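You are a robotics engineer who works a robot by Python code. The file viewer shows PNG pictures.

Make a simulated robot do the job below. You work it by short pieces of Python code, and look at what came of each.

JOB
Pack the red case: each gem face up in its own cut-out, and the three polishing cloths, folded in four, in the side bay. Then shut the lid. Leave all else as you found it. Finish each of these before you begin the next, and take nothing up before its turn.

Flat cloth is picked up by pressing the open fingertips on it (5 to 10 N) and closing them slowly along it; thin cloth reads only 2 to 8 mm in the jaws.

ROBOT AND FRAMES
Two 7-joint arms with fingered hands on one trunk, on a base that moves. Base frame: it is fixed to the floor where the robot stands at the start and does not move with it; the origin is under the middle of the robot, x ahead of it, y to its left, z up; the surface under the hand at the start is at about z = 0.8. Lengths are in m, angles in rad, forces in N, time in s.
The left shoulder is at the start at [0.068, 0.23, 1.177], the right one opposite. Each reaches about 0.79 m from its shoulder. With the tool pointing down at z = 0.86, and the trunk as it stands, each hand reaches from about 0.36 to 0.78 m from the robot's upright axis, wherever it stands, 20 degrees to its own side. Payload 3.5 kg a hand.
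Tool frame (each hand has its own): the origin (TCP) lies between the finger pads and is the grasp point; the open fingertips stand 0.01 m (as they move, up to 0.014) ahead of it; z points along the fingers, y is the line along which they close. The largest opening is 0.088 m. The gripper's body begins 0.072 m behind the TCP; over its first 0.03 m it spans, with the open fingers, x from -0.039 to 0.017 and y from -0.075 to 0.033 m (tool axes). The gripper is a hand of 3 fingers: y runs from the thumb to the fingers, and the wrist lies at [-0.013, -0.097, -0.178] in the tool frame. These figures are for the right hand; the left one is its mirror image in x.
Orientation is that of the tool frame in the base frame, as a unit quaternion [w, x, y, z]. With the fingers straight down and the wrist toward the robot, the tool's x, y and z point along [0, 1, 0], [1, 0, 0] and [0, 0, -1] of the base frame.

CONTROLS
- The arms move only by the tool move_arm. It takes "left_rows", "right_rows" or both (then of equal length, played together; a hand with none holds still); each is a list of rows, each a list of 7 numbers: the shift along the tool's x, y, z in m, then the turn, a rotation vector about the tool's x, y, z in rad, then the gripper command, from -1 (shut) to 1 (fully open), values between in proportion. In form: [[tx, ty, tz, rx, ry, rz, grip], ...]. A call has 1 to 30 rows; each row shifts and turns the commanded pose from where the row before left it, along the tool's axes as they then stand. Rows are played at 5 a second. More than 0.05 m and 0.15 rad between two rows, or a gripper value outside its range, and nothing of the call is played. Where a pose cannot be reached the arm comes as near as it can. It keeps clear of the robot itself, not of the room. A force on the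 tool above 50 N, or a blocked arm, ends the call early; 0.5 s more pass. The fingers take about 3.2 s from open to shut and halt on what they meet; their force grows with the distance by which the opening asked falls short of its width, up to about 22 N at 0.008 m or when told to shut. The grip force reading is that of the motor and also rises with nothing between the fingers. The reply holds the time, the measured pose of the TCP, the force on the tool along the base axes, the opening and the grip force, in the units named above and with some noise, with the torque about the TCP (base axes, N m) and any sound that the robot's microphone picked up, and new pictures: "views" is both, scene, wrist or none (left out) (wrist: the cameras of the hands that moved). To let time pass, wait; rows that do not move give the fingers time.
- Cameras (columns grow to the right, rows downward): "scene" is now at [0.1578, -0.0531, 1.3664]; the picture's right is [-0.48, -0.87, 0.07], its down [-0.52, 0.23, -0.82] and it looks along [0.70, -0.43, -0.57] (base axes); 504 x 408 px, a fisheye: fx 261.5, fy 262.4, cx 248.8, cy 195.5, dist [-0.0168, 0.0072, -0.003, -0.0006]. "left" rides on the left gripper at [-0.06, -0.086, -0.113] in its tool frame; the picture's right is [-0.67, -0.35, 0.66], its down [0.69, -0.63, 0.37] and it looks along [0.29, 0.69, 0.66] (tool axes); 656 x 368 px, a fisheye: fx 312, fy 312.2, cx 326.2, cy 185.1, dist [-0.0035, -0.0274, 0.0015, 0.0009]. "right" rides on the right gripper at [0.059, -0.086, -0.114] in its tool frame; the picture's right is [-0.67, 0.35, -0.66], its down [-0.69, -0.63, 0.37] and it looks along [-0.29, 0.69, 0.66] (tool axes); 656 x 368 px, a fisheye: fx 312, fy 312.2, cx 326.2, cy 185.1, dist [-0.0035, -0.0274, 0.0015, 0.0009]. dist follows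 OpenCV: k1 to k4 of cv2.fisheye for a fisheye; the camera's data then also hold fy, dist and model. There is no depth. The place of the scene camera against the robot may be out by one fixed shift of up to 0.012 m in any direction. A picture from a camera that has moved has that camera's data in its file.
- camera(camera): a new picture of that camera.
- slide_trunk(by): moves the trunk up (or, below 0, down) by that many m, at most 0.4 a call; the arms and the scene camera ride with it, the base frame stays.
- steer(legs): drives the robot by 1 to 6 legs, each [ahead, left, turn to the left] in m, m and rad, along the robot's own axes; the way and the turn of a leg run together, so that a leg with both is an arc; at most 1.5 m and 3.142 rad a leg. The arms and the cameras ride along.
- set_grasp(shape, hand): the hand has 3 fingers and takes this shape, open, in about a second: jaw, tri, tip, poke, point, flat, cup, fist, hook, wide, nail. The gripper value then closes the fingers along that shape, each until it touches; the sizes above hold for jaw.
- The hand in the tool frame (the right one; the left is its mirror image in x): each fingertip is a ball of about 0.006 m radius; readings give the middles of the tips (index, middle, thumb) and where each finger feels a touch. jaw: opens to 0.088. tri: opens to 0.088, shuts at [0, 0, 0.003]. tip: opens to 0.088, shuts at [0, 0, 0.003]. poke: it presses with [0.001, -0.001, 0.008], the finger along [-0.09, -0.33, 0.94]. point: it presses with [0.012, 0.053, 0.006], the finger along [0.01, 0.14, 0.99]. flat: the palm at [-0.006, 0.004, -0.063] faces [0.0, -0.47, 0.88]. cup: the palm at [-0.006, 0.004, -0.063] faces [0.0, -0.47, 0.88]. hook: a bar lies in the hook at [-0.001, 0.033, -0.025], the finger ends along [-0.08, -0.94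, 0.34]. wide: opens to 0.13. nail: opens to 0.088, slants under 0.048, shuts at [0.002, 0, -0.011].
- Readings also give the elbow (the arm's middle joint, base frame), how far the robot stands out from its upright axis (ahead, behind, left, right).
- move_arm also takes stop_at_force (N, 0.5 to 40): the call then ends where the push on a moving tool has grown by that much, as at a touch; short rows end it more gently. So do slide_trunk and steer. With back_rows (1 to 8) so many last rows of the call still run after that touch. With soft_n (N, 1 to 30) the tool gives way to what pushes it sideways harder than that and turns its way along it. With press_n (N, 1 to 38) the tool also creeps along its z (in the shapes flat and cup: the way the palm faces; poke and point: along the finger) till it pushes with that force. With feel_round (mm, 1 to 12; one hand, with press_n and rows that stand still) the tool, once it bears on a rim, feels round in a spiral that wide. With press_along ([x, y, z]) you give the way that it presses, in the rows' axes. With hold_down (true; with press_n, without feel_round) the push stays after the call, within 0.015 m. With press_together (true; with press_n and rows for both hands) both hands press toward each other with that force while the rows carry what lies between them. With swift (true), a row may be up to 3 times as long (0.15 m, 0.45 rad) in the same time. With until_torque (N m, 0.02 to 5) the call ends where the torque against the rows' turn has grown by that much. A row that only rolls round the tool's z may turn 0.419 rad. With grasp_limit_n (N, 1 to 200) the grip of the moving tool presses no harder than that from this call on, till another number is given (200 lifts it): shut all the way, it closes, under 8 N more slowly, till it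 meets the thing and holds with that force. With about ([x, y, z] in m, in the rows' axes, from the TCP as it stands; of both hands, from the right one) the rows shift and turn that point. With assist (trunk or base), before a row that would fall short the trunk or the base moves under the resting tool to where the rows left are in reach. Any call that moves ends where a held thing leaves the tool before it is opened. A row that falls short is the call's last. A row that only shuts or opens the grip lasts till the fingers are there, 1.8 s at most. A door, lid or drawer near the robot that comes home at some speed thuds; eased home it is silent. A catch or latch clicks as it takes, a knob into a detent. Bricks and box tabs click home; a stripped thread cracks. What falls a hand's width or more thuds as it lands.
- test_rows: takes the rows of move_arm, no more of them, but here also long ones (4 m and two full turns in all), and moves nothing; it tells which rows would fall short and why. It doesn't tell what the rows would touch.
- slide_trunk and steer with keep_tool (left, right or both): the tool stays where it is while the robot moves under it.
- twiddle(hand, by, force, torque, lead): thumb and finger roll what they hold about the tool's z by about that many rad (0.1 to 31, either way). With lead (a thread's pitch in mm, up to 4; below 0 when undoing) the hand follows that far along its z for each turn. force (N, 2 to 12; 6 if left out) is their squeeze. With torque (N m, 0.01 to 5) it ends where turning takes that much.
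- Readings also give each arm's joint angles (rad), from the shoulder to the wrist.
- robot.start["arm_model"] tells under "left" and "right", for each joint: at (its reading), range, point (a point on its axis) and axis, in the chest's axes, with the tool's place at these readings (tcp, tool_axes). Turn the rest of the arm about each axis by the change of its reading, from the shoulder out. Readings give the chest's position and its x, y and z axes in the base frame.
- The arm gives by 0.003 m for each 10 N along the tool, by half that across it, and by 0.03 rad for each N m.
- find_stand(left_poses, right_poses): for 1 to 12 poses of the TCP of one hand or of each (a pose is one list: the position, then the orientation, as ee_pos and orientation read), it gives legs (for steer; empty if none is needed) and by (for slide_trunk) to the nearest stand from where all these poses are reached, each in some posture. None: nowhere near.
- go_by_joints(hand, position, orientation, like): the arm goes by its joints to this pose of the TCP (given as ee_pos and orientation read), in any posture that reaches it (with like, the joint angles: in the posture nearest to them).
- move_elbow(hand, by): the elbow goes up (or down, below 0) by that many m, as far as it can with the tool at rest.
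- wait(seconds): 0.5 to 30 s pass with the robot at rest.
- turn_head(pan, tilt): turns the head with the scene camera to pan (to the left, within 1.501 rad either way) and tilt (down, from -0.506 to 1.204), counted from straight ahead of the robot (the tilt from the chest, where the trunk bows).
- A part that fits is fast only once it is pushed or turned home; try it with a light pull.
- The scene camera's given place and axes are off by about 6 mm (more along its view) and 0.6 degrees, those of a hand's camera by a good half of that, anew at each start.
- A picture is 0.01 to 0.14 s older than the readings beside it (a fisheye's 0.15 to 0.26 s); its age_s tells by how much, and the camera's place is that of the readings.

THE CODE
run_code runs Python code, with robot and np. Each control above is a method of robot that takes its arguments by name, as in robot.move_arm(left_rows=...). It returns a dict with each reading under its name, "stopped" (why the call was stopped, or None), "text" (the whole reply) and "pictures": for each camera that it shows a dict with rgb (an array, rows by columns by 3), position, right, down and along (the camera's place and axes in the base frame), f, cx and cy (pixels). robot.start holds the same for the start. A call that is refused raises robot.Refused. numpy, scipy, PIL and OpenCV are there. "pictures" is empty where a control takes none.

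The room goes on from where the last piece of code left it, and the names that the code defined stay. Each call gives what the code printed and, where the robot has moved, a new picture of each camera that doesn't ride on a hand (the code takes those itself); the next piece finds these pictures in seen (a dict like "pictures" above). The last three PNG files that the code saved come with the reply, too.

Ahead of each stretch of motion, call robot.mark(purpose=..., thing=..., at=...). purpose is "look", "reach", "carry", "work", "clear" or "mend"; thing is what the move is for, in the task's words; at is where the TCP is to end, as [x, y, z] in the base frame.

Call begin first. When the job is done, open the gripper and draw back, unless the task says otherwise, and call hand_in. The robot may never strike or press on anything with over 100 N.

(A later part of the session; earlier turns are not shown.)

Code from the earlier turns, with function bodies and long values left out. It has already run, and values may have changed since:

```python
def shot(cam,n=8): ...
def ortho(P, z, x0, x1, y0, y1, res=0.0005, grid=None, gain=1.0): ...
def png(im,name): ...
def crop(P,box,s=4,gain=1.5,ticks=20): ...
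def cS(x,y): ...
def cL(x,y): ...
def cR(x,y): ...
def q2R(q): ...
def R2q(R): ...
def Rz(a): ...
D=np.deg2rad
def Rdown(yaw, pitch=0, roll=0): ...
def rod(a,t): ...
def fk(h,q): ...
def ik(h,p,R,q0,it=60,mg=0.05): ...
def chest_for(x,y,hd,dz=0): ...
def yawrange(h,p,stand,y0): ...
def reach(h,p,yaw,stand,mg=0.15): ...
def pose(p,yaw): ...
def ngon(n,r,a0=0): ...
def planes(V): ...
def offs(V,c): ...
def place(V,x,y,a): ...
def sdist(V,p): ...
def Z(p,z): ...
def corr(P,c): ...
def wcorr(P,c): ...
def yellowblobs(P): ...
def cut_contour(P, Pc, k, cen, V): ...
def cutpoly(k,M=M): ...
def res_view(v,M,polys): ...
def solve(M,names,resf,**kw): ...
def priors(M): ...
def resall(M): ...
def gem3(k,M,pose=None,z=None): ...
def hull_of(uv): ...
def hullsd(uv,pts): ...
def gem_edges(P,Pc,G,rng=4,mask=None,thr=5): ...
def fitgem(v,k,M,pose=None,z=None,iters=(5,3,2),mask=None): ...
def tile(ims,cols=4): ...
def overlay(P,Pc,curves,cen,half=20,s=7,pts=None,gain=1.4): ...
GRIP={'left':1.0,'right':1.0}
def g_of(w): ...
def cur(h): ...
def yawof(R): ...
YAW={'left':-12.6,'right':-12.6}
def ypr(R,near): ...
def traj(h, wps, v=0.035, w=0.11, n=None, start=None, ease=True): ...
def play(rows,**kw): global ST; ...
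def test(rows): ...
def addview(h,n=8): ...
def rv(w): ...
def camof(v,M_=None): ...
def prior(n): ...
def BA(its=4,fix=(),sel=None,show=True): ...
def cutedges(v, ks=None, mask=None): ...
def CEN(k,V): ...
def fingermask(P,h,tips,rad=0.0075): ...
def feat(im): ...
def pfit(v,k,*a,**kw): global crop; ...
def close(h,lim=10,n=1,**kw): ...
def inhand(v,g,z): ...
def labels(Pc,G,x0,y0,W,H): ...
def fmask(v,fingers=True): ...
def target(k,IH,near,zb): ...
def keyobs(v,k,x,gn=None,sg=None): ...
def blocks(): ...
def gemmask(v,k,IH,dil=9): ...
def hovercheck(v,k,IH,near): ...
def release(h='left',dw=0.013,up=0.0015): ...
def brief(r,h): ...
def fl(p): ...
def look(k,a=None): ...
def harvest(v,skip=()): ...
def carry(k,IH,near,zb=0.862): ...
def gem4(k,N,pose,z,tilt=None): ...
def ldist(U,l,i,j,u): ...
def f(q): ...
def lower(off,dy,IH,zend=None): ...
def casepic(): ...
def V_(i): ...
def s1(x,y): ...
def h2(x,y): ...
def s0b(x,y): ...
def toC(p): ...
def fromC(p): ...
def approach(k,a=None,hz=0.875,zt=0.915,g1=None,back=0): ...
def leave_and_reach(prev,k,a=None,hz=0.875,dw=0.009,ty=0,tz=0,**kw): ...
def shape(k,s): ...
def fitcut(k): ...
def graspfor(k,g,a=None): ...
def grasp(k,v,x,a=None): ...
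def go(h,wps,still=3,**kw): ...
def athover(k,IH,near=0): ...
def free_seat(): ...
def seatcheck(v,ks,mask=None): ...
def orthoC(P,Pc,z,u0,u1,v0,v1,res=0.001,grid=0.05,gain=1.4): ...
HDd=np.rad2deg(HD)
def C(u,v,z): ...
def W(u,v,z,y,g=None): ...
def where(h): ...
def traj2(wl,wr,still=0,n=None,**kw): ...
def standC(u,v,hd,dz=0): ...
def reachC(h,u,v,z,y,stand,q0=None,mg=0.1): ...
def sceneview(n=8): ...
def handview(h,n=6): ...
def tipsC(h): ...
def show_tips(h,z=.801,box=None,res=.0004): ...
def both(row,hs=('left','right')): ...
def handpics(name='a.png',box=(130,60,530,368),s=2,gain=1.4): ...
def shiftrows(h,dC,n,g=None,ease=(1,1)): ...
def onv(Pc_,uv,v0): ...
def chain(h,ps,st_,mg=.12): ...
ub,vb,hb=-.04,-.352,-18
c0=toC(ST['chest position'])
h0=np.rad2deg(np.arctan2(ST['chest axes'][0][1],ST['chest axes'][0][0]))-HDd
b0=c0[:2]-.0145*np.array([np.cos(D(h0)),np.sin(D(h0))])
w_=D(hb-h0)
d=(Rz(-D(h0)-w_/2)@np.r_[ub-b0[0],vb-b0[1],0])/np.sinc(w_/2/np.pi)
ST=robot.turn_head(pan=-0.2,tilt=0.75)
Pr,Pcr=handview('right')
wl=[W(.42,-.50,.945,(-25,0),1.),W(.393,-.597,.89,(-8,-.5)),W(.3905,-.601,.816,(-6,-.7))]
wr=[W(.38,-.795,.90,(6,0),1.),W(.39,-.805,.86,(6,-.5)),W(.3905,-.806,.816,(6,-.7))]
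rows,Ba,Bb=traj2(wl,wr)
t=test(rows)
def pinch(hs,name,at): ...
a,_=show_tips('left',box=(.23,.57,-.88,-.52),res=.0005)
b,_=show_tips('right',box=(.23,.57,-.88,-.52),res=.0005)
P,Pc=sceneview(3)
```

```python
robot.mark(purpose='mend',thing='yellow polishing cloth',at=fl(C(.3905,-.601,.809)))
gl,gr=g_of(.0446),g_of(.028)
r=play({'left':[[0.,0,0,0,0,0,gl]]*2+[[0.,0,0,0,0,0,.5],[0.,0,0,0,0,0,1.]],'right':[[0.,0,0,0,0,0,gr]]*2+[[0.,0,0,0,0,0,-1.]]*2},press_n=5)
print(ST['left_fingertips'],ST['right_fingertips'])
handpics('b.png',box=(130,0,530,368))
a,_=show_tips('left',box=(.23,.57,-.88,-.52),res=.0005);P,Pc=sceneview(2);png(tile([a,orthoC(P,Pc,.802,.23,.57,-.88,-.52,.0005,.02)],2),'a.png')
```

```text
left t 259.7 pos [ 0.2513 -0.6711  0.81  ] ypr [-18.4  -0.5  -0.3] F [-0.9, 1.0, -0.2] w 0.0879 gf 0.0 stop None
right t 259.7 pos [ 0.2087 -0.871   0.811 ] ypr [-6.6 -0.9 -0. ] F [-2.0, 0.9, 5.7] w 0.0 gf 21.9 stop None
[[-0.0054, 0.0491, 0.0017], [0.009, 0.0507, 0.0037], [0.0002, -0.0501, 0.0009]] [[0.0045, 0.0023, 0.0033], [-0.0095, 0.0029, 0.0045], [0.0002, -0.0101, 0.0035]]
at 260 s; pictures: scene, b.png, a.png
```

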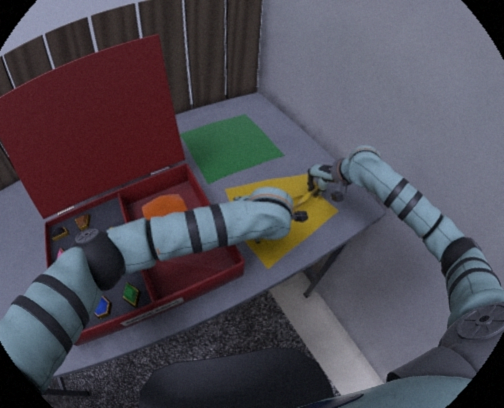

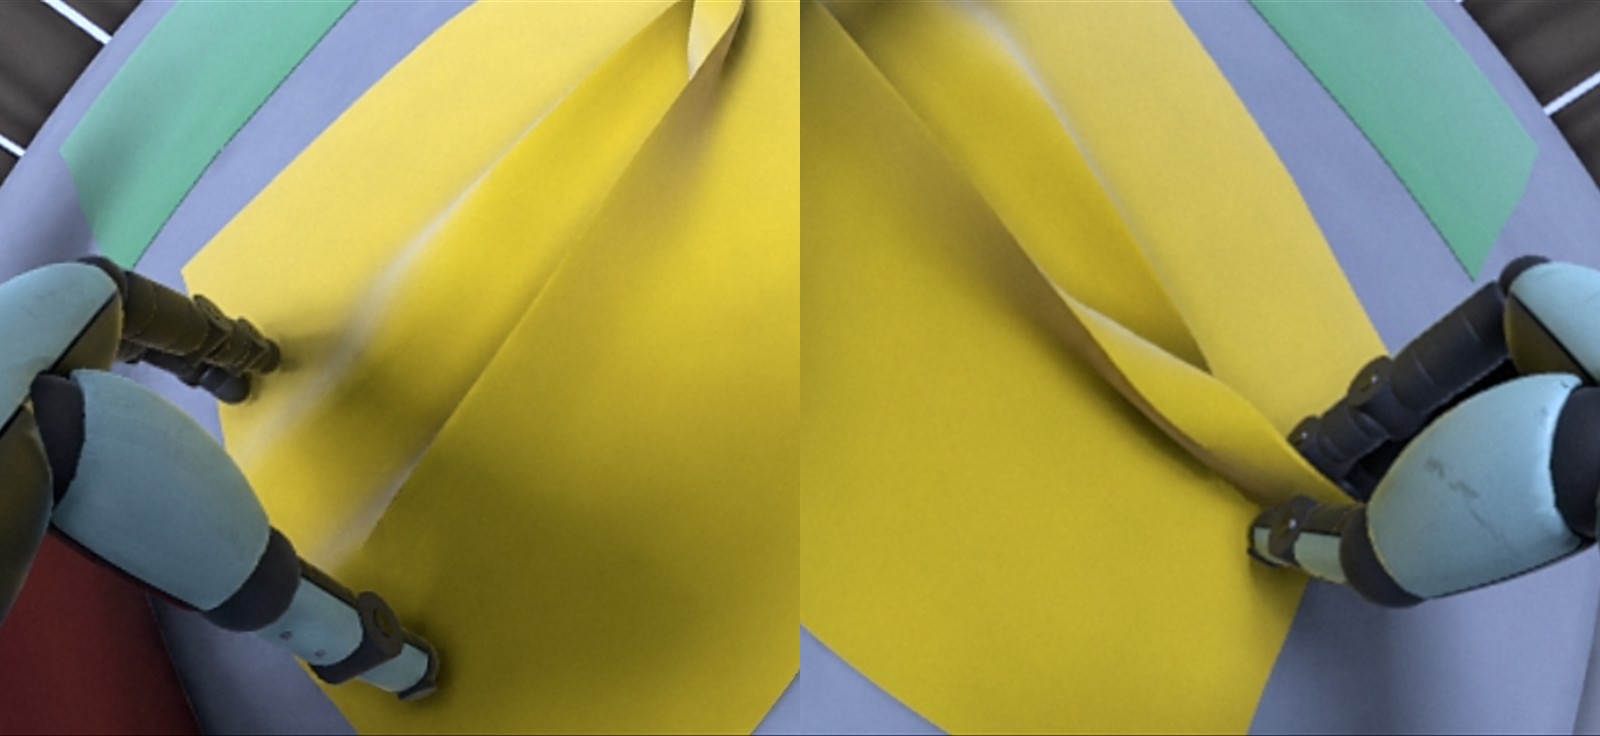

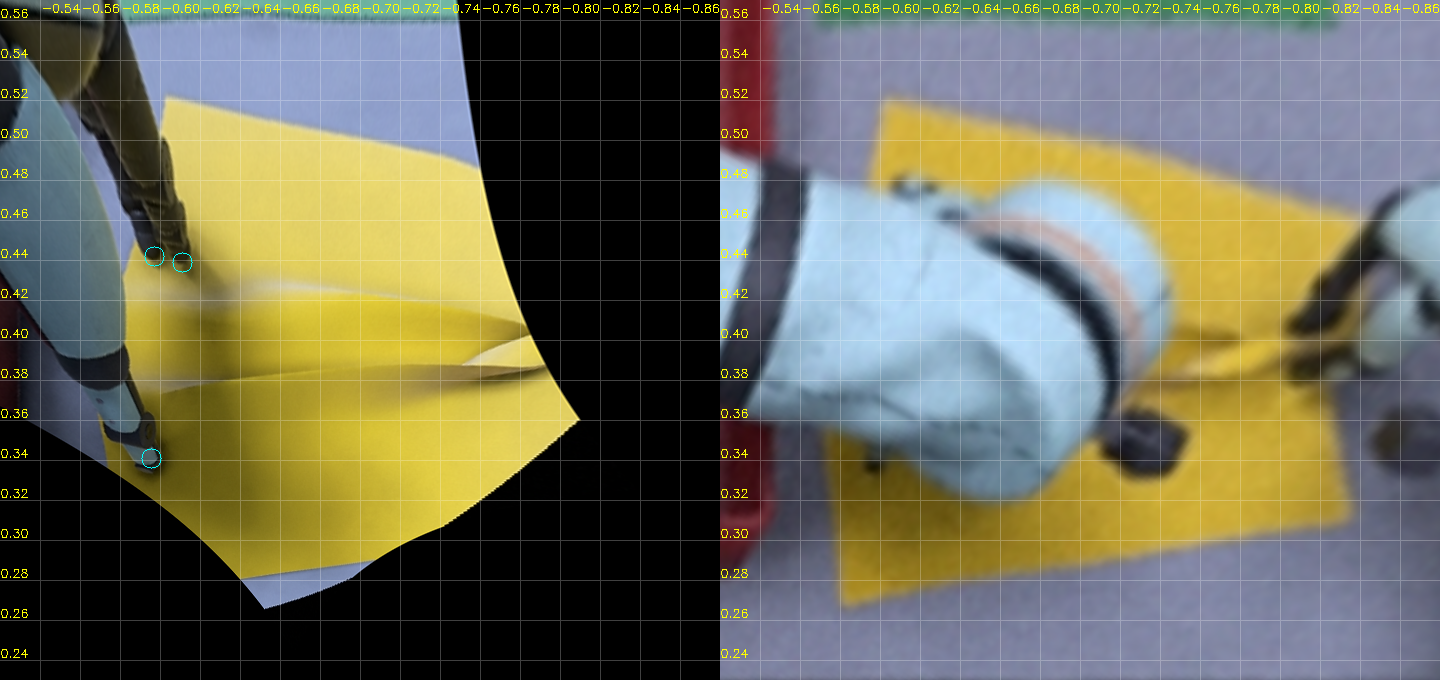

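```python
robot.mark(purpose='work',thing='yellow polishing cloth',at=fl(C(.3905,-.601,.809)))
r=play(both([[0,0,0,0,0,0,1.]]*3,['left']),press_n=8)
r=play(both([[0,0,0,0,0,0,g] for g in np.linspace(1,0,7)[1:]],['left']),press_n=8);print(ST['left_fingertips'])
handpics('b.png',box=(130,0,530,368))
```

```text
left t 260.6 pos [ 0.2515 -0.6715  0.8087] ypr [-18.4  -0.9  -0.2] F [-2.0, 0.6, 8.3] w 0.0874 gf 0.1 stop None
left t 263.7 pos [ 0.2514 -0.6717  0.8092] ypr [-18.4  -0.8  -0.3] F [0.2, 0.8, 7.7] w 0.0306 gf 1.7 stop None
[[-0.0057, 0.0175, 0.0021], [0.0086, 0.0241, 0.0019], [-0.001, -0.0135, 0.0011]]
at 264 s; pictures: scene, b.png
```

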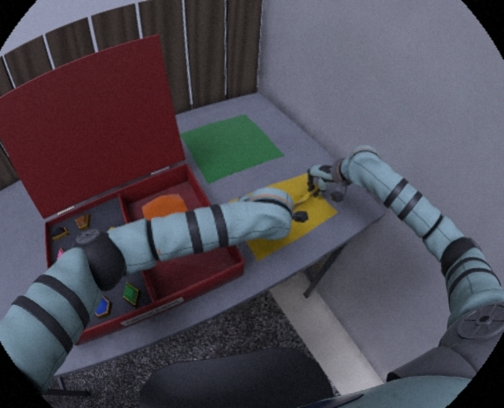

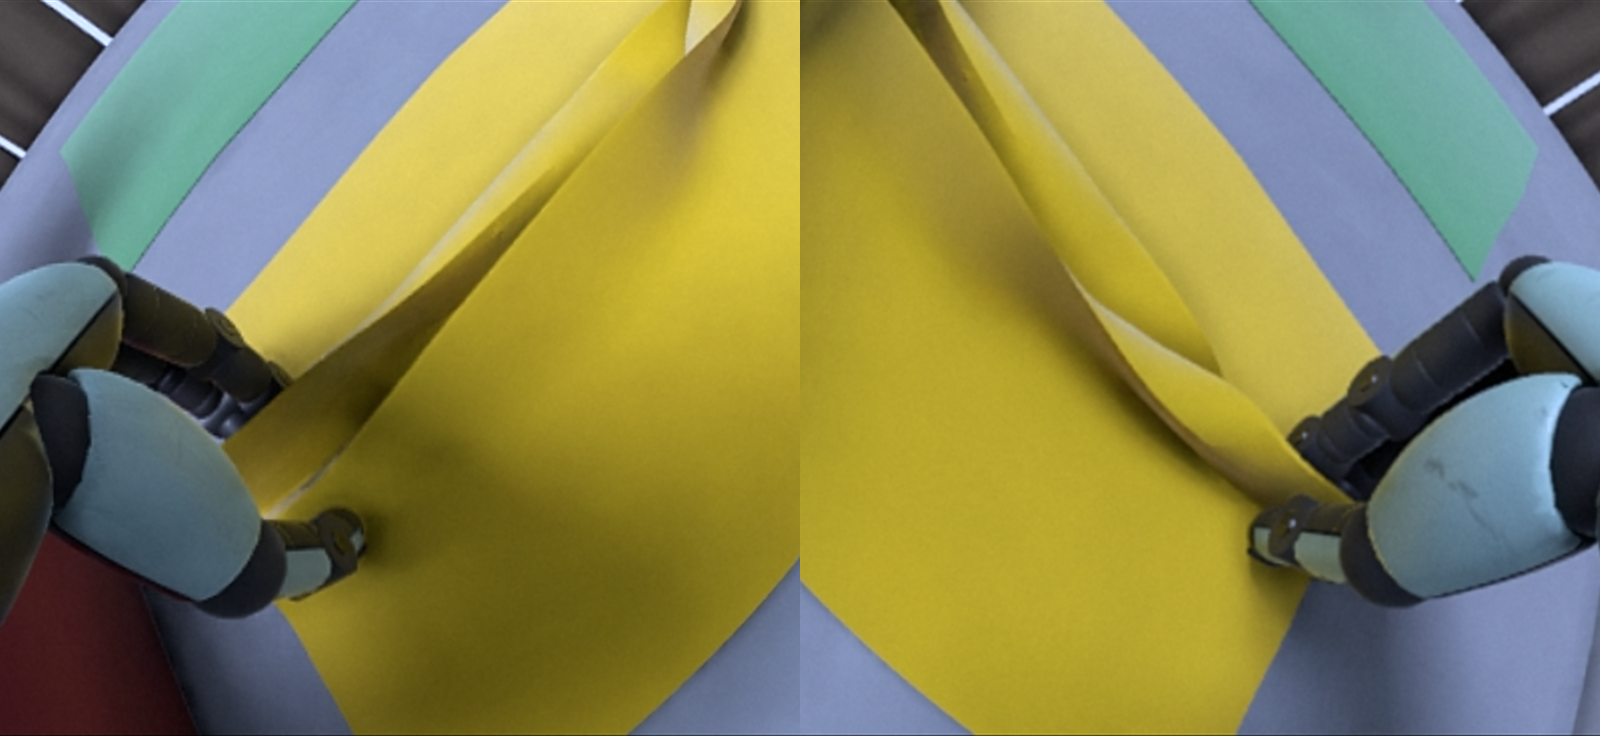

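```python
r=play(both([[0,0,0,0,0,0,-1.]]*2,['left']),press_n=6);print(ST['left_fingertips'])
GRIP['left']=GRIP['right']=-1.
wl=[W(.388,-.601,.845,-6),W(.345,-.600,.92,(-6,10))];wr=[W(.388,-.806,.845,6),W(.345,-.806,.92,(6,10))]
rows,_,_=traj2(wl,wr,v=.018,still=2);t=test(rows);print(t[:200]);assert t.startswith('every');r=play(rows)
print(ST['left_fingertips'],ST['right_fingertips'],toC(ST['right_elbow']))
def handpics(name='a.png',box=(130,0,530,368),s=2,gain=1.4,n=1):
    PL=shot('left',n);PR=shot('right',n);png(tile([crop(PL,(box[0]+60,box[1],box[2]+60,box[3]),s,gain,0),crop(PR,(656-box[2]-60,box[1],656-box[0]-60,box[3]),s,gain,0)],2),name);return PL,PR
handpics();P,Pc=sceneview(1);png(crop(P,(210,130,420,300),5,1.4),'b.png')
```

```text
left t 265.0 pos [ 0.2513 -0.6714  0.8085] ypr [-18.4  -0.6  -0.3] F [-1.2, 0.5, 4.4] w 0.0138 gf 22.3 stop None
[[-0.0051, 0.0096, 0.002], [0.0091, 0.0103, 0.0012], [-0.002, -0.0017, -0.0014]]
every row is in reach
left fingertips at the last pose, as now bent (base frame): [[0.214, -0.666, 0.914], [0.22, -0.655, 0.915], [0.206, -0.66, 0.919]]
right fingertips at the last pose, as now bent 
left t 267.5 pos [ 0.2073 -0.6613  0.9176] ypr [-18.5   9.9   0.2] F [-1.0, 0.2, 0.1] w 0.003 gf 22.1 stop None
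right t 267.5 pos [ 0.1626 -0.8624  0.9171] ypr [-6.4 10.2  0.3] F [1.1, 1.5, -2.2] w 0.0 gf 22.1 stop None
[[-0.0048, 0.008, 0.0035], [0.0096, 0.0099, 0.0029], [-0.0013, -0.0021, 0.0008]] [[0.0045, 0.0023, 0.0033], [-0.0095, 0.0029, 0.0045], [0.0002, -0.0101, 0.0035]] [ 0.0029 -0.8823  1.071 ]
at 269 s; pictures: scene, a.png, b.png
```

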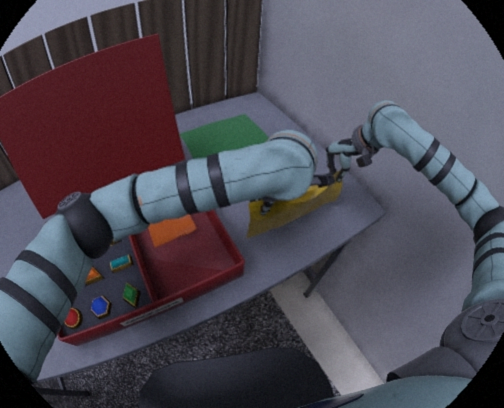

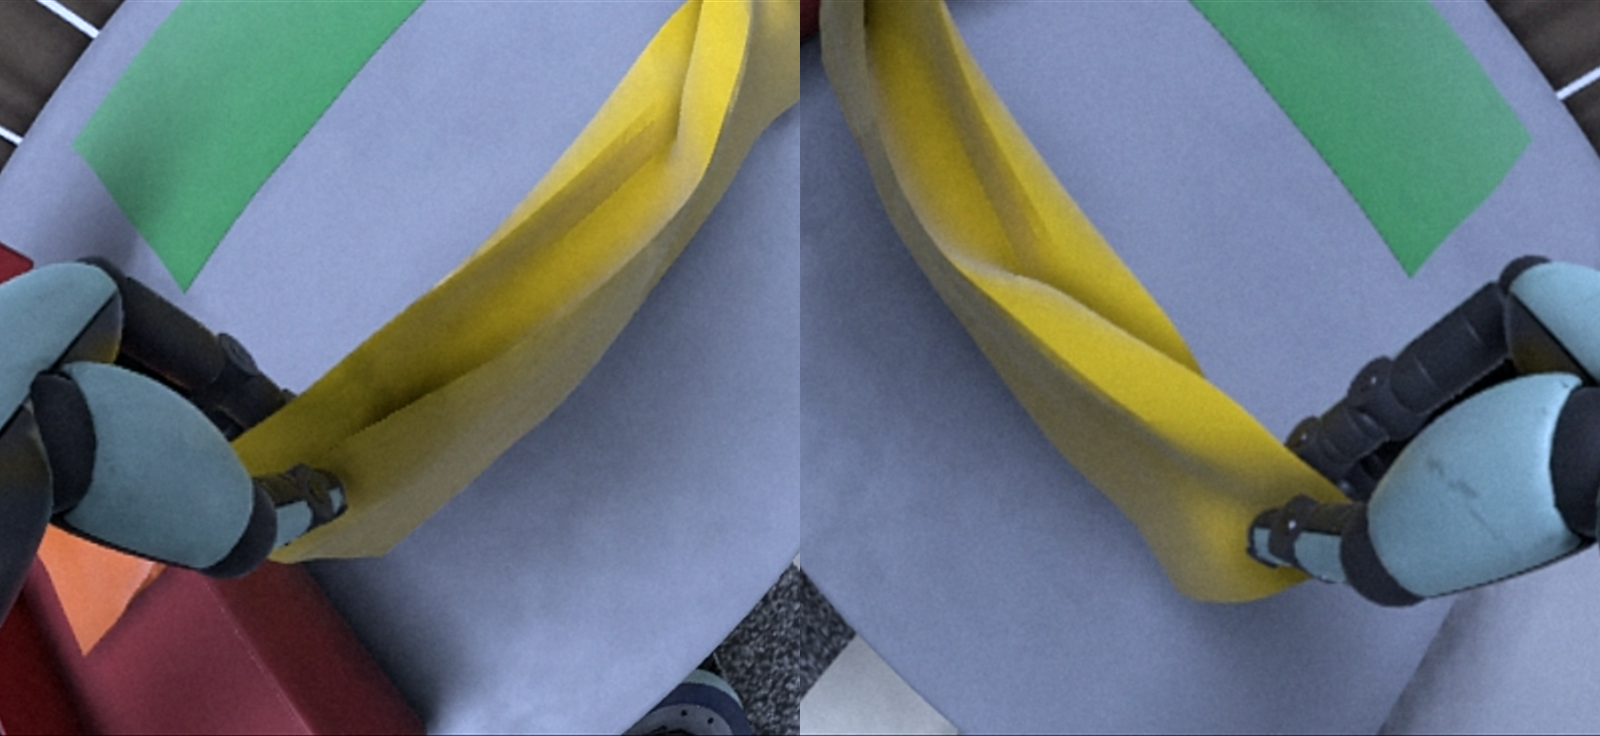

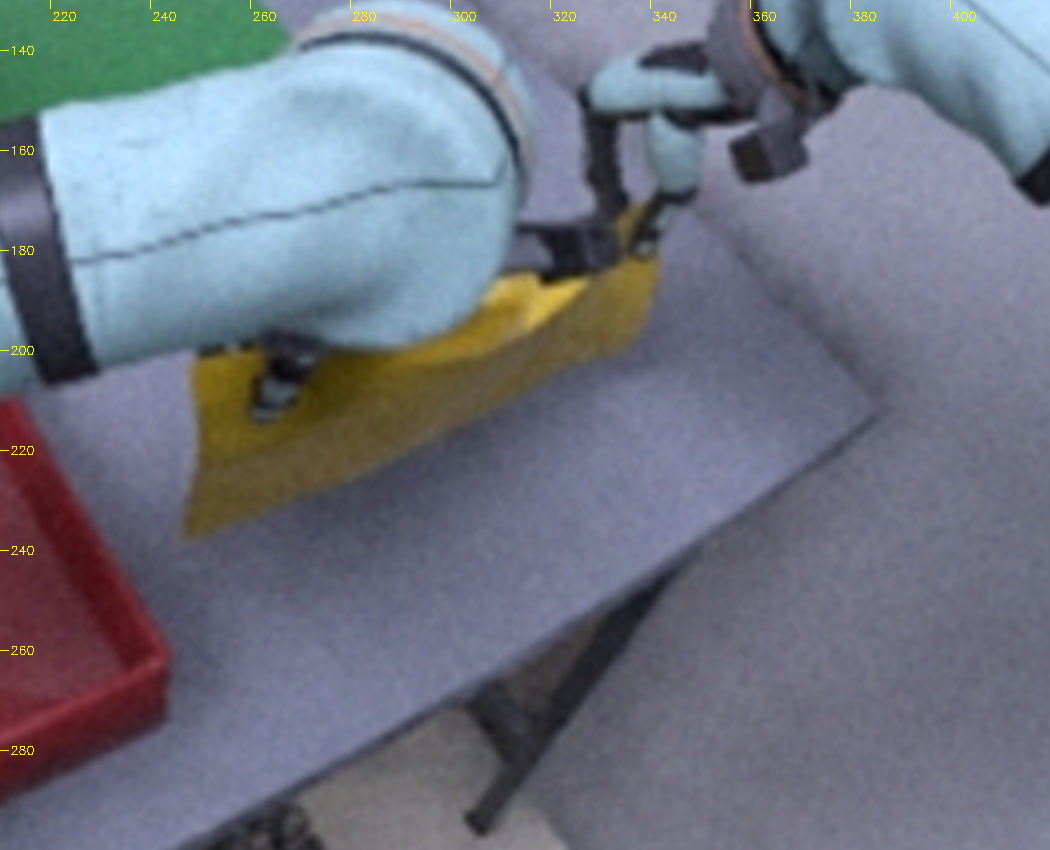

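```python
def laydown(u0,vl,vr,name):
    robot.mark(purpose='work',thing=name,at=fl(C(u0+.10,vl,.823)))
    path=[(u0+.005,.885,12),(u0+.048,.848,19),(u0+.10,.823,25)]
    wl=[W(u,vl+.001,z,(-6,p)) for u,z,p in path];wr=[W(u,vr-.001,z,(6,p)) for u,z,p in path]
    rows,_,_=traj2(wl,wr,v=.015);t=test(rows);assert t.startswith('every'),t;r=play(rows);assert not r['stopped']
    robot.mark(purpose='clear',thing=name,at=fl(C(u0+.14,vl,.875)))
    r=play(both([[0,0,0,0,0,0,g_of(.034)]]))
    wl=[W(u0+.128,vl+.001,.832,(-6,22),g_of(.05)),W(u0+.138,vl,.885,(-8,12),g_of(.06))];wr=[W(u0+.128,vr-.001,.832,(6,22),g_of(.05)),W(u0+.135,vr,.875,(12,14),g_of(.06))]
    rows,_,_=traj2(wl,wr,v=.015,still=2);t=test(rows);assert t.startswith('every'),t;r=play(rows)
laydown(.335,-.600,-.806,'yellow polishing cloth')
handpics(n=3)
a,_=show_tips('left',.803,box=(.28,.57,-.88,-.52),res=.0005);b,_=show_tips('right',.803,box=(.28,.57,-.88,-.52),res=.0005);P,Pc=sceneview(3);png(tile([a,b,orthoC(P,Pc,.803,.28,.57,-.88,-.52,.0005,.02)],2),'b.png')
```

```text
left t 272.2 pos [ 0.2949 -0.6788  0.8227] ypr [-18.6  25.4   0.1] F [-0.2, 0.4, -1.0] w 0.0028 gf 22.2 stop None
right t 272.2 pos [ 0.2504 -0.8814  0.8223] ypr [-6.6 24.8 -0. ] F [-0.9, 3.0, -0.5] w 0.0 gf 21.9 stop None
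left t 273.4 pos [ 0.295  -0.6785  0.8225] ypr [-18.6  25.4   0.1] F [0.0, 1.3, -0.8] w 0.0338 gf 0.0 stop None
right t 273.4 pos [ 0.2502 -0.8817  0.8227] ypr [-6.6 24.8 -0.2] F [-0.8, 2.6, -0.6] w 0.0327 gf 0.0 stop None
left t 275.3 pos [ 0.3318 -0.6881  0.8854] ypr [-20.4  11.7  -0.3] F [-1.4, 0.9, -1.9] w 0.0612 gf 0.1 stop None
right t 275.3 pos [ 0.2849 -0.8889  0.8747] ypr [-0.6 14.1  0. ] F [0.5, 0.2, -1.2] w 0.0605 gf 0.1 stop None
at 275 s; pictures: scene, a.png, b.png
```

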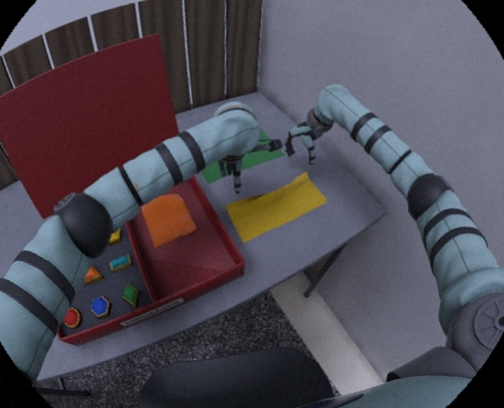

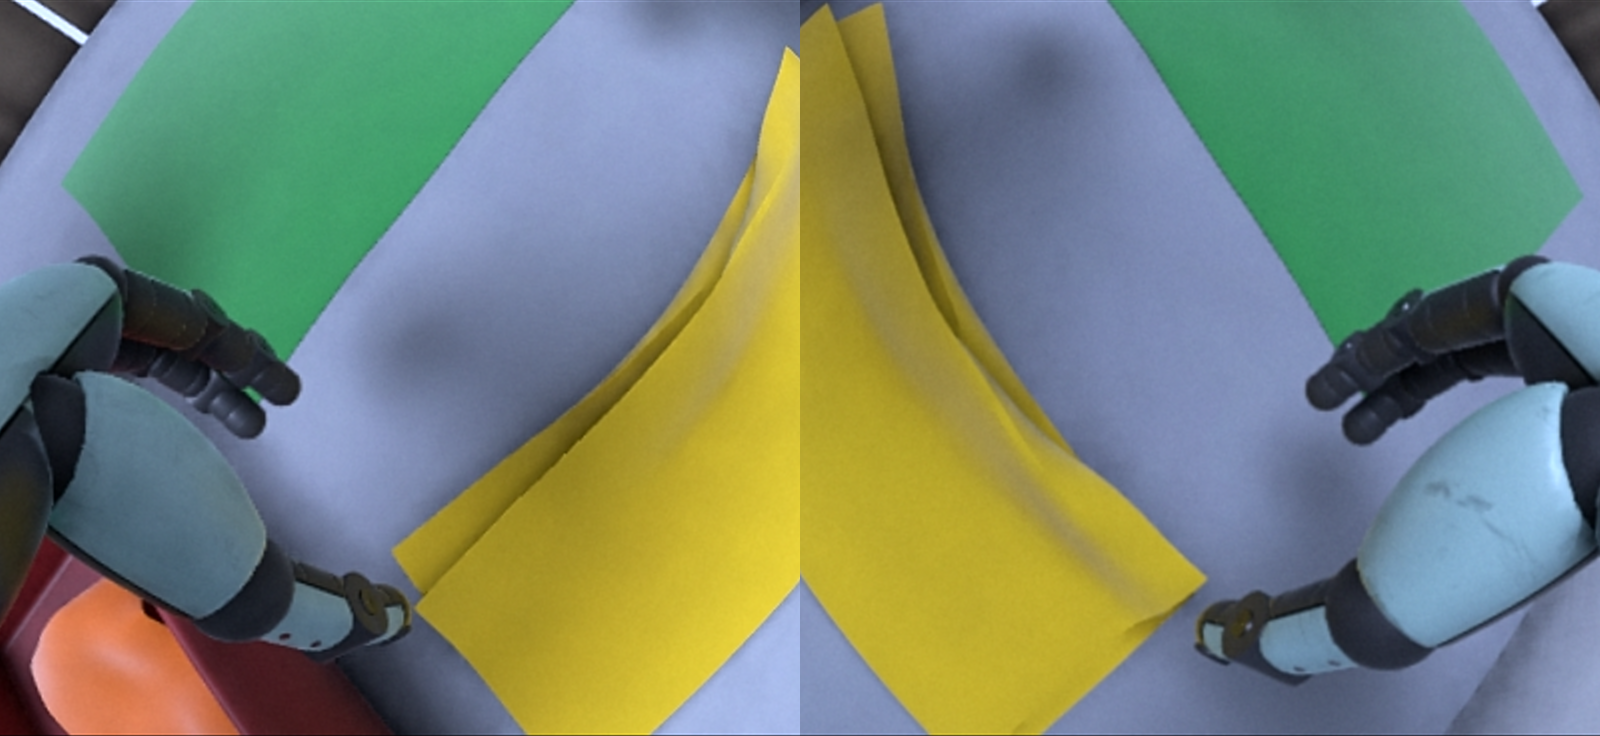

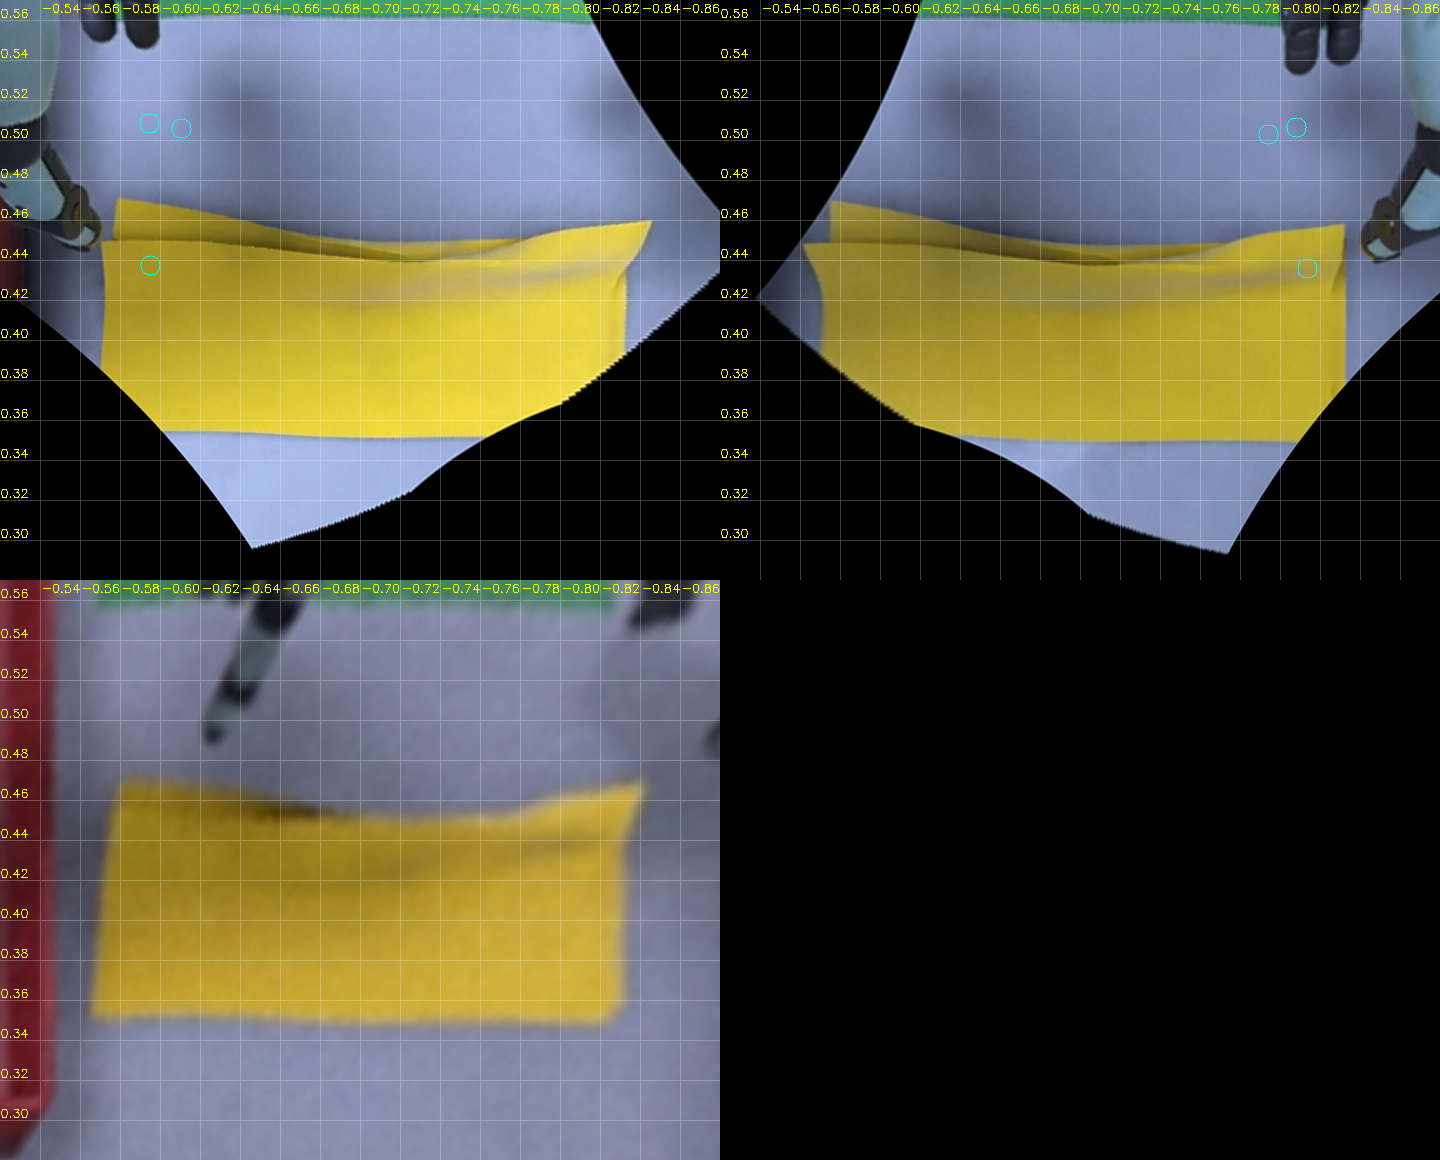

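```python
import inspect
print(where('left'), where('right'), GRIP, YAW)
P,Pc=sceneview(3)
png(crop(P,(0,0,504,408),2),'s.png')
png(orthoC(P,Pc,0.805,0.25,0.90,-0.95,-0.25,0.001,0.05),'o.png')
```

```text
(array([ 0.4728, -0.6   ,  0.8854]), array([-7.9209, 11.6574, -0.2858])) (array([ 0.4704, -0.8062,  0.8747]), array([11.9218, 14.0591,  0.0113])) {'left': 0.36363636363636376, 'right': 0.36363636363636376} {'left': np.float64(-20.413083241687392), 'right': np.float64(-0.5703284128952965)}
at 275 s; pictures: s.png, o.png
```

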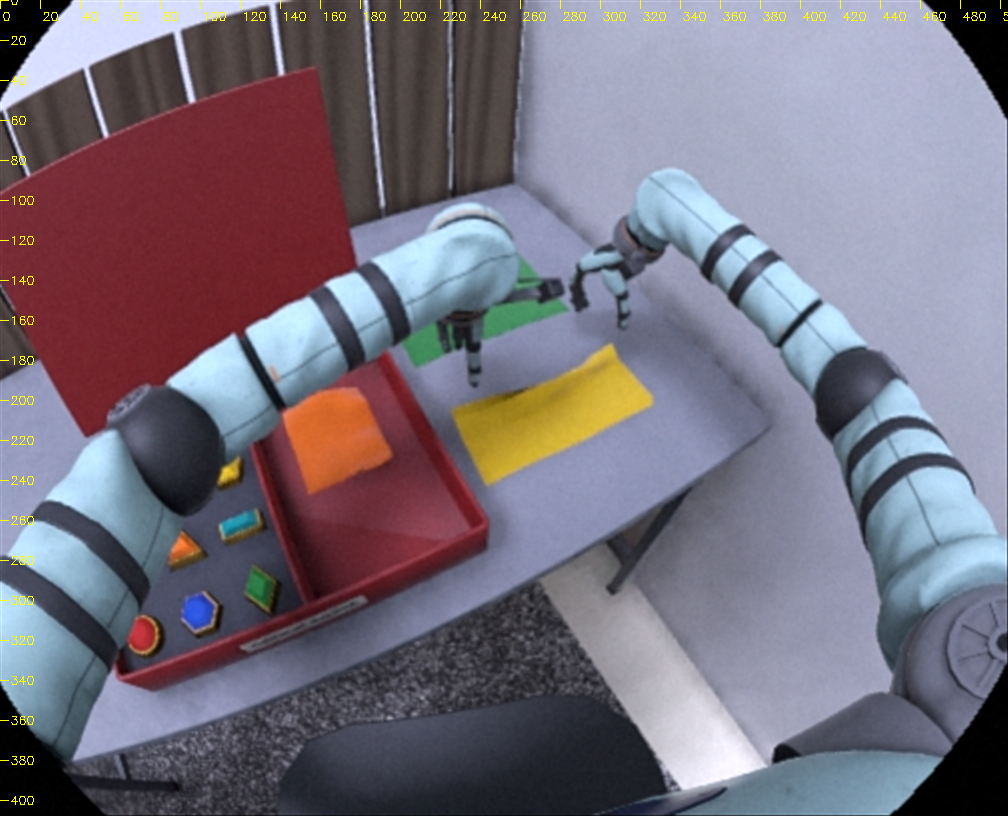

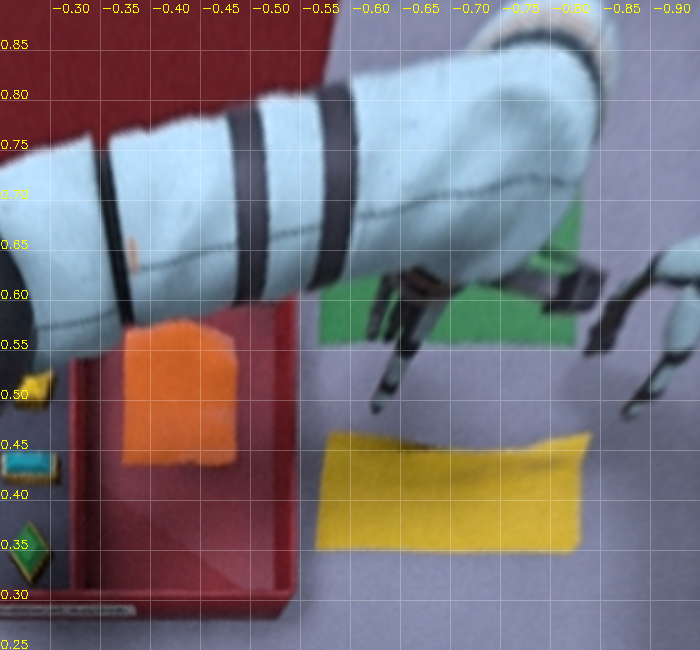

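```python
import dis
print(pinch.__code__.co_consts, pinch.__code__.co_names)
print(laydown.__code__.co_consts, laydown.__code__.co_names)
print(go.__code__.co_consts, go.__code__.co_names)
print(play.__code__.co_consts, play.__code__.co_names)
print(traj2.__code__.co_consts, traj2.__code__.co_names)
wl=[W(0.46,-0.55,0.95,(-8,10,0),1.0),W(0.43,-0.36,0.98,(-8,6,0),1.0),W(0.41,-0.20,0.985,(-8,4,0),1.0)]
wr=[W(0.455,-0.79,0.89,(35,8,0),1.0),W(0.42,-0.735,0.875,(72,2,0),1.0),W(0.403,-0.701,0.845,(90,-0.5,0),1.0)]
rows,Ba,Bb=traj2(wl,wr,still=2)
print(len(rows['left_rows']), test(rows)[:400])
```

```text
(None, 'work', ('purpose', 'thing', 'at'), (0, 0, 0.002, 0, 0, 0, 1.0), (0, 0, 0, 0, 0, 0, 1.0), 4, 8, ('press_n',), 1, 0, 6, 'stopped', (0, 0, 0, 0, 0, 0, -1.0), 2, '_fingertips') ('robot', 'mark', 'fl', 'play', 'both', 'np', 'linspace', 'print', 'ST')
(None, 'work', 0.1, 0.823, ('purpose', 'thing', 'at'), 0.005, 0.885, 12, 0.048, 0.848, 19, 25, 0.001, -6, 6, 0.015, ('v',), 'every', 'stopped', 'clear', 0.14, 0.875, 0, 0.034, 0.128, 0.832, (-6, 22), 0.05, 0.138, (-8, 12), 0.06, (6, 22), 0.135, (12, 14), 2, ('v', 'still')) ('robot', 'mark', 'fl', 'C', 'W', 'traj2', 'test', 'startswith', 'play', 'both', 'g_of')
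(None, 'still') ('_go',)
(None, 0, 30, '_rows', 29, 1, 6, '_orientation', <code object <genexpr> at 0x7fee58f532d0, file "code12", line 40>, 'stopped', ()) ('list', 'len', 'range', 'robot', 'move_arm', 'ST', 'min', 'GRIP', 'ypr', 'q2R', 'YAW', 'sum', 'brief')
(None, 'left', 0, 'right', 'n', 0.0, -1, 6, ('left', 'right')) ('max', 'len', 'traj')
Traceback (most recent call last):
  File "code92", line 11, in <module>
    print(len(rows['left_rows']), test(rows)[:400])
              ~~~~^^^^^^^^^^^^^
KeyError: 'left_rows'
at 275 s; pictures: none, as the robot has not moved
```

```python
print(rows.keys(), len(rows['left']), test(rows)[:400])
for b in (Ba,Bb):
    print(type(b), len(b))
print(Ba[0], Bb[0])
```

```text
dict_keys(['left', 'right']) 17 every row is in reach
left fingertips at the last pose, as now bent (base frame): [[0.388, -0.301, 0.98], [0.394, -0.287, 0.98], [0.323, -0.271, 0.985]]
right fingertips at the last pose, as now bent (base frame): [[0.244, -0.735, 0.842], [0.258, -0.738, 0.843], [0.233, -0.806, 0.842]]
<class 'numpy.ndarray'> 15
<class 'numpy.ndarray'> 15
[  0.3313  -0.6817   0.8973 -20.4286  11.4166  -0.2297   0.4886] [ 0.2839 -0.8878  0.877   1.5357 13.4261  0.0099  0.4458]
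at 275 s; pictures: scene
```

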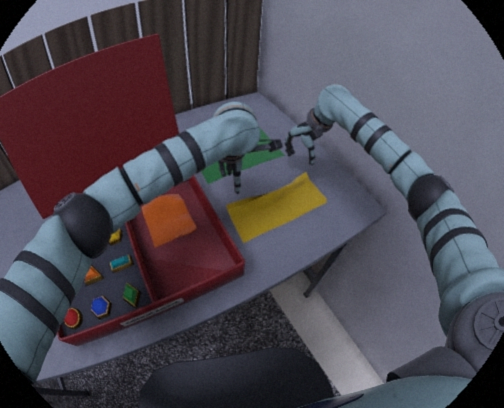

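```python
robot.mark(purpose='reach',thing='yellow cloth',at=fl(C(0.403,-0.701,0.845)))
r=play(rows)
print(where('left'),where('right'))
P,Pc=sceneview(3)
png(orthoC(P,Pc,0.805,0.25,0.65,-0.95,-0.5,0.0007,0.05),'o.png')
P,Pc=handview('right',2)
png(crop(P,(0,0,656,368),1.5),'h.png')
png(show_tips('right',0.804,(0.30,0.52,-0.87,-0.53),0.0005),'t.png') if False else None
png(orthoC(P,Pc,0.805,0.28,0.55,-0.88,-0.52,0.0005,0.05),'t.png')
```

```text
left t 279.7 pos [ 0.3576 -0.2831  0.9859] ypr [-20.7   4.2  -0. ] F [-1.6, 0.3, -0.9] w 0.0796 gf 0.1 stop None
right t 279.7 pos [ 0.2411 -0.7713  0.8454] ypr [77.6 -0.5  0. ] F [-0.4, 1.4, -1.1] w 0.0819 gf 0.0 stop None
(array([ 0.4104, -0.199 ,  0.9859]), array([-8.22  ,  4.1979, -0.0255])) (array([ 0.4022, -0.7009,  0.8454]), array([90.09  , -0.4558,  0.0495]))
Traceback (most recent call last):
  File "code94", line 8, in <module>
    png(crop(P,(0,0,656,368),1.5),'h.png')
        ~~~~^^^^^^^^^^^^^^^^^^^^^
  File "code3", line 10, in crop
    cv2.line(im,((x-x0)*s,0),((x-x0)*s,8),(255,255,0),1);cv2.putText(im,str(x),((x-x0)*s+2,20),0,.4,(255,255,0),1)
    ~~~~~~~~^^^^^^^^^^^^^^^^^^^^^^^^^^^^^^^^^^^^^^^^^^^^
cv2.error: OpenCV(4.12.0) :-1: error: (-5:Bad argument) in function 'line'
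> Overload resolution failed:
>  - Can't parse 'pt1'. Sequence item with index 0 has a wrong type
>  - Can't parse 'pt1'. Sequence item with index 0 has a wrong type
at 281 s; pictures: scene, o.png
```

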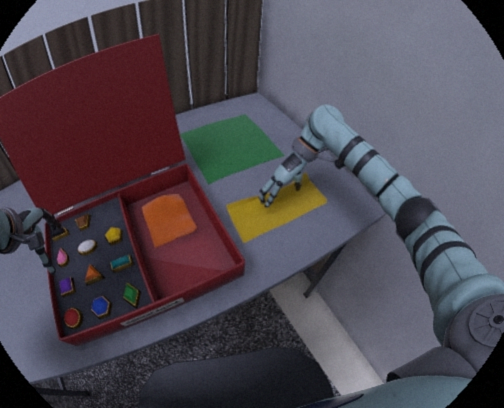

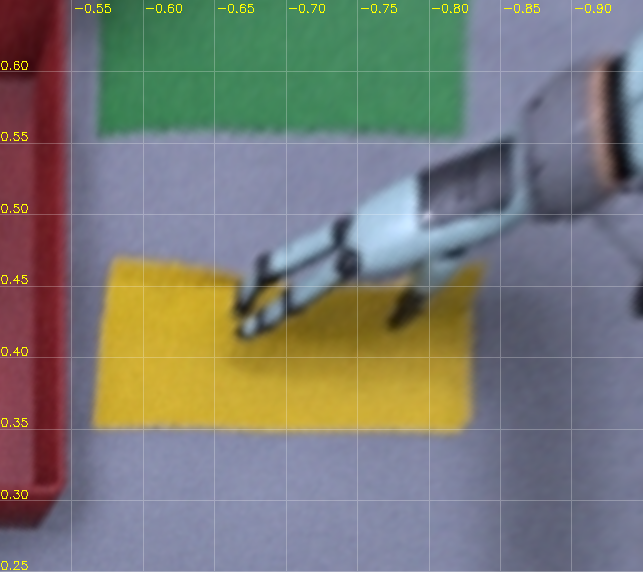

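```python
P,Pc=handview('right',2)
png(crop(P,(0,0,656,368),2),'h.png')
png(orthoC(P,Pc,0.805,0.28,0.55,-0.88,-0.52,0.0005,0.05),'t.png')
print([ (k,ST[k]) for k in ST if 'right_fingertips' in k])
```

```text
[('right_fingertips', [[0.0055, 0.047, 0.0025], [-0.0095, 0.0488, 0.0028], [0.0, -0.0508, 0.0008]])]
at 283 s; pictures: h.png, t.png
```

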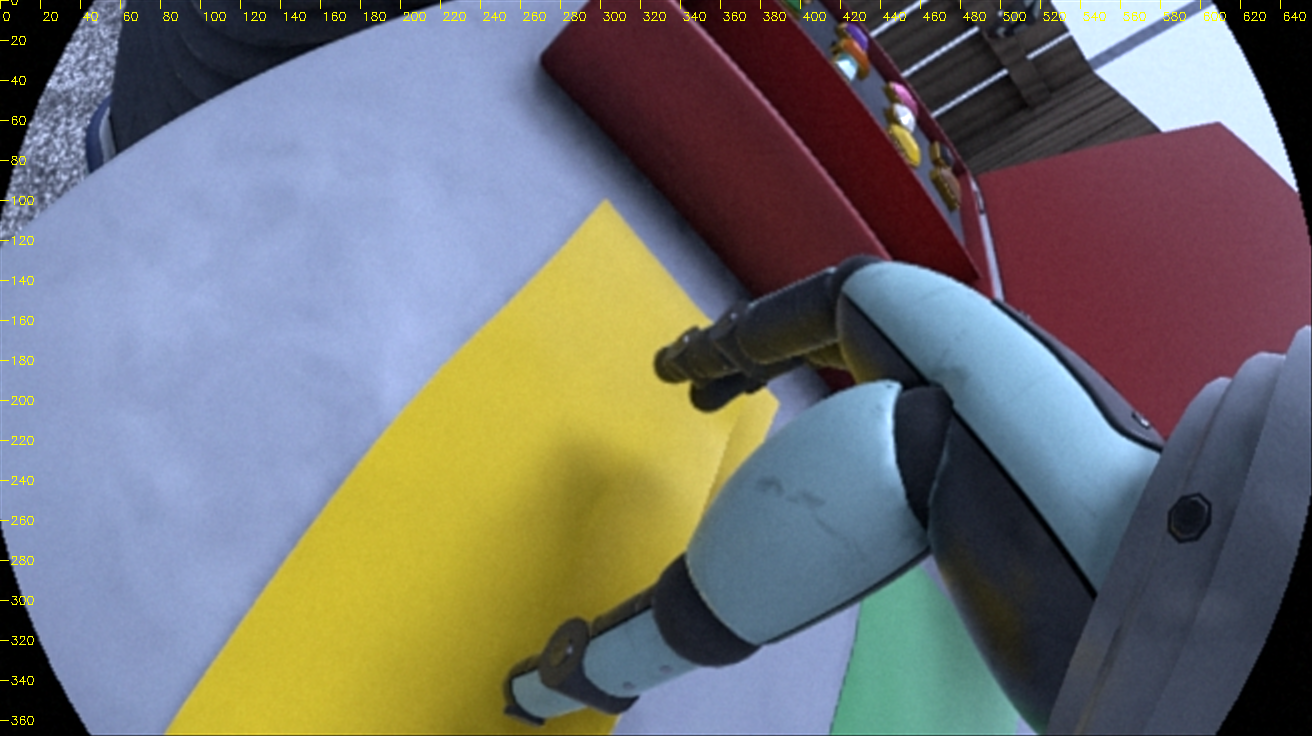

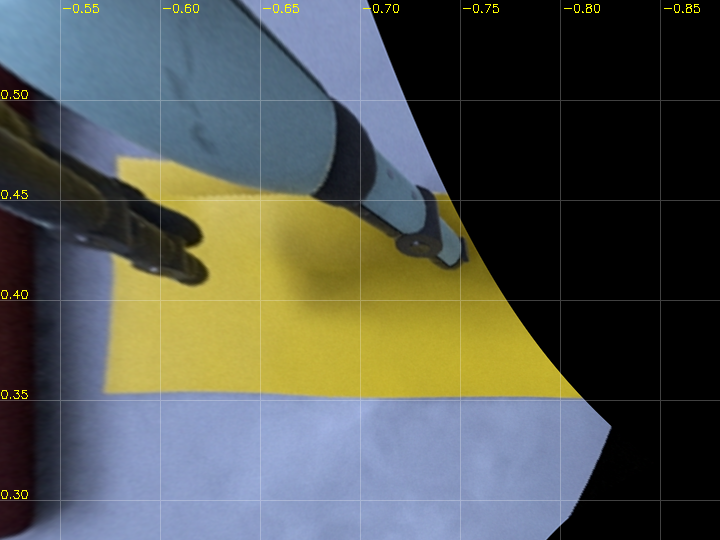

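```python
robot.mark(purpose='reach',thing='yellow cloth',at=fl(C(0.402,-0.702,0.82)))
go('right',[W(0.402,-0.702,0.82,(90,-0.5,0),1.0)],still=0)
pinch(['right'],'yellow cloth',C(0.402,-0.702,0.812))
print(where('right'))
P,Pc=handview('right',2)
png(crop(P,(0,0,656,368),2),'h.png')
```

```text
right t 284.0 pos [ 0.2408 -0.7723  0.8197] ypr [77.6 -0.5  0. ] F [-0.1, 0.5, 0.8] w 0.0819 gf 0.0 stop None
right t 285.6 pos [ 0.2408 -0.772   0.8083] ypr [77.6 -0.9 -0.2] F [-0.8, -0.1, 7.9] w 0.0814 gf 0.0 stop None
right t 287.4 pos [ 0.2413 -0.7719  0.8092] ypr [77.6 -0.6 -0.1] F [0.0, -0.3, 3.6] w 0.0209 gf 2.4 stop None
right t 288.9 pos [ 0.2408 -0.7723  0.8089] ypr [77.6 -0.5  0. ] F [-1.0, -1.6, 7.3] w 0.0122 gf 22.0 stop None
[[[0.0027, 0.0114, 0.0016], [-0.0098, 0.0111, 0.001], [0.0009, -0.0023, -0.0008]]]
(array([ 0.4022, -0.7019,  0.8089]), array([90.09  , -0.4558,  0.0495]))
at 289 s; pictures: scene, h.png
```

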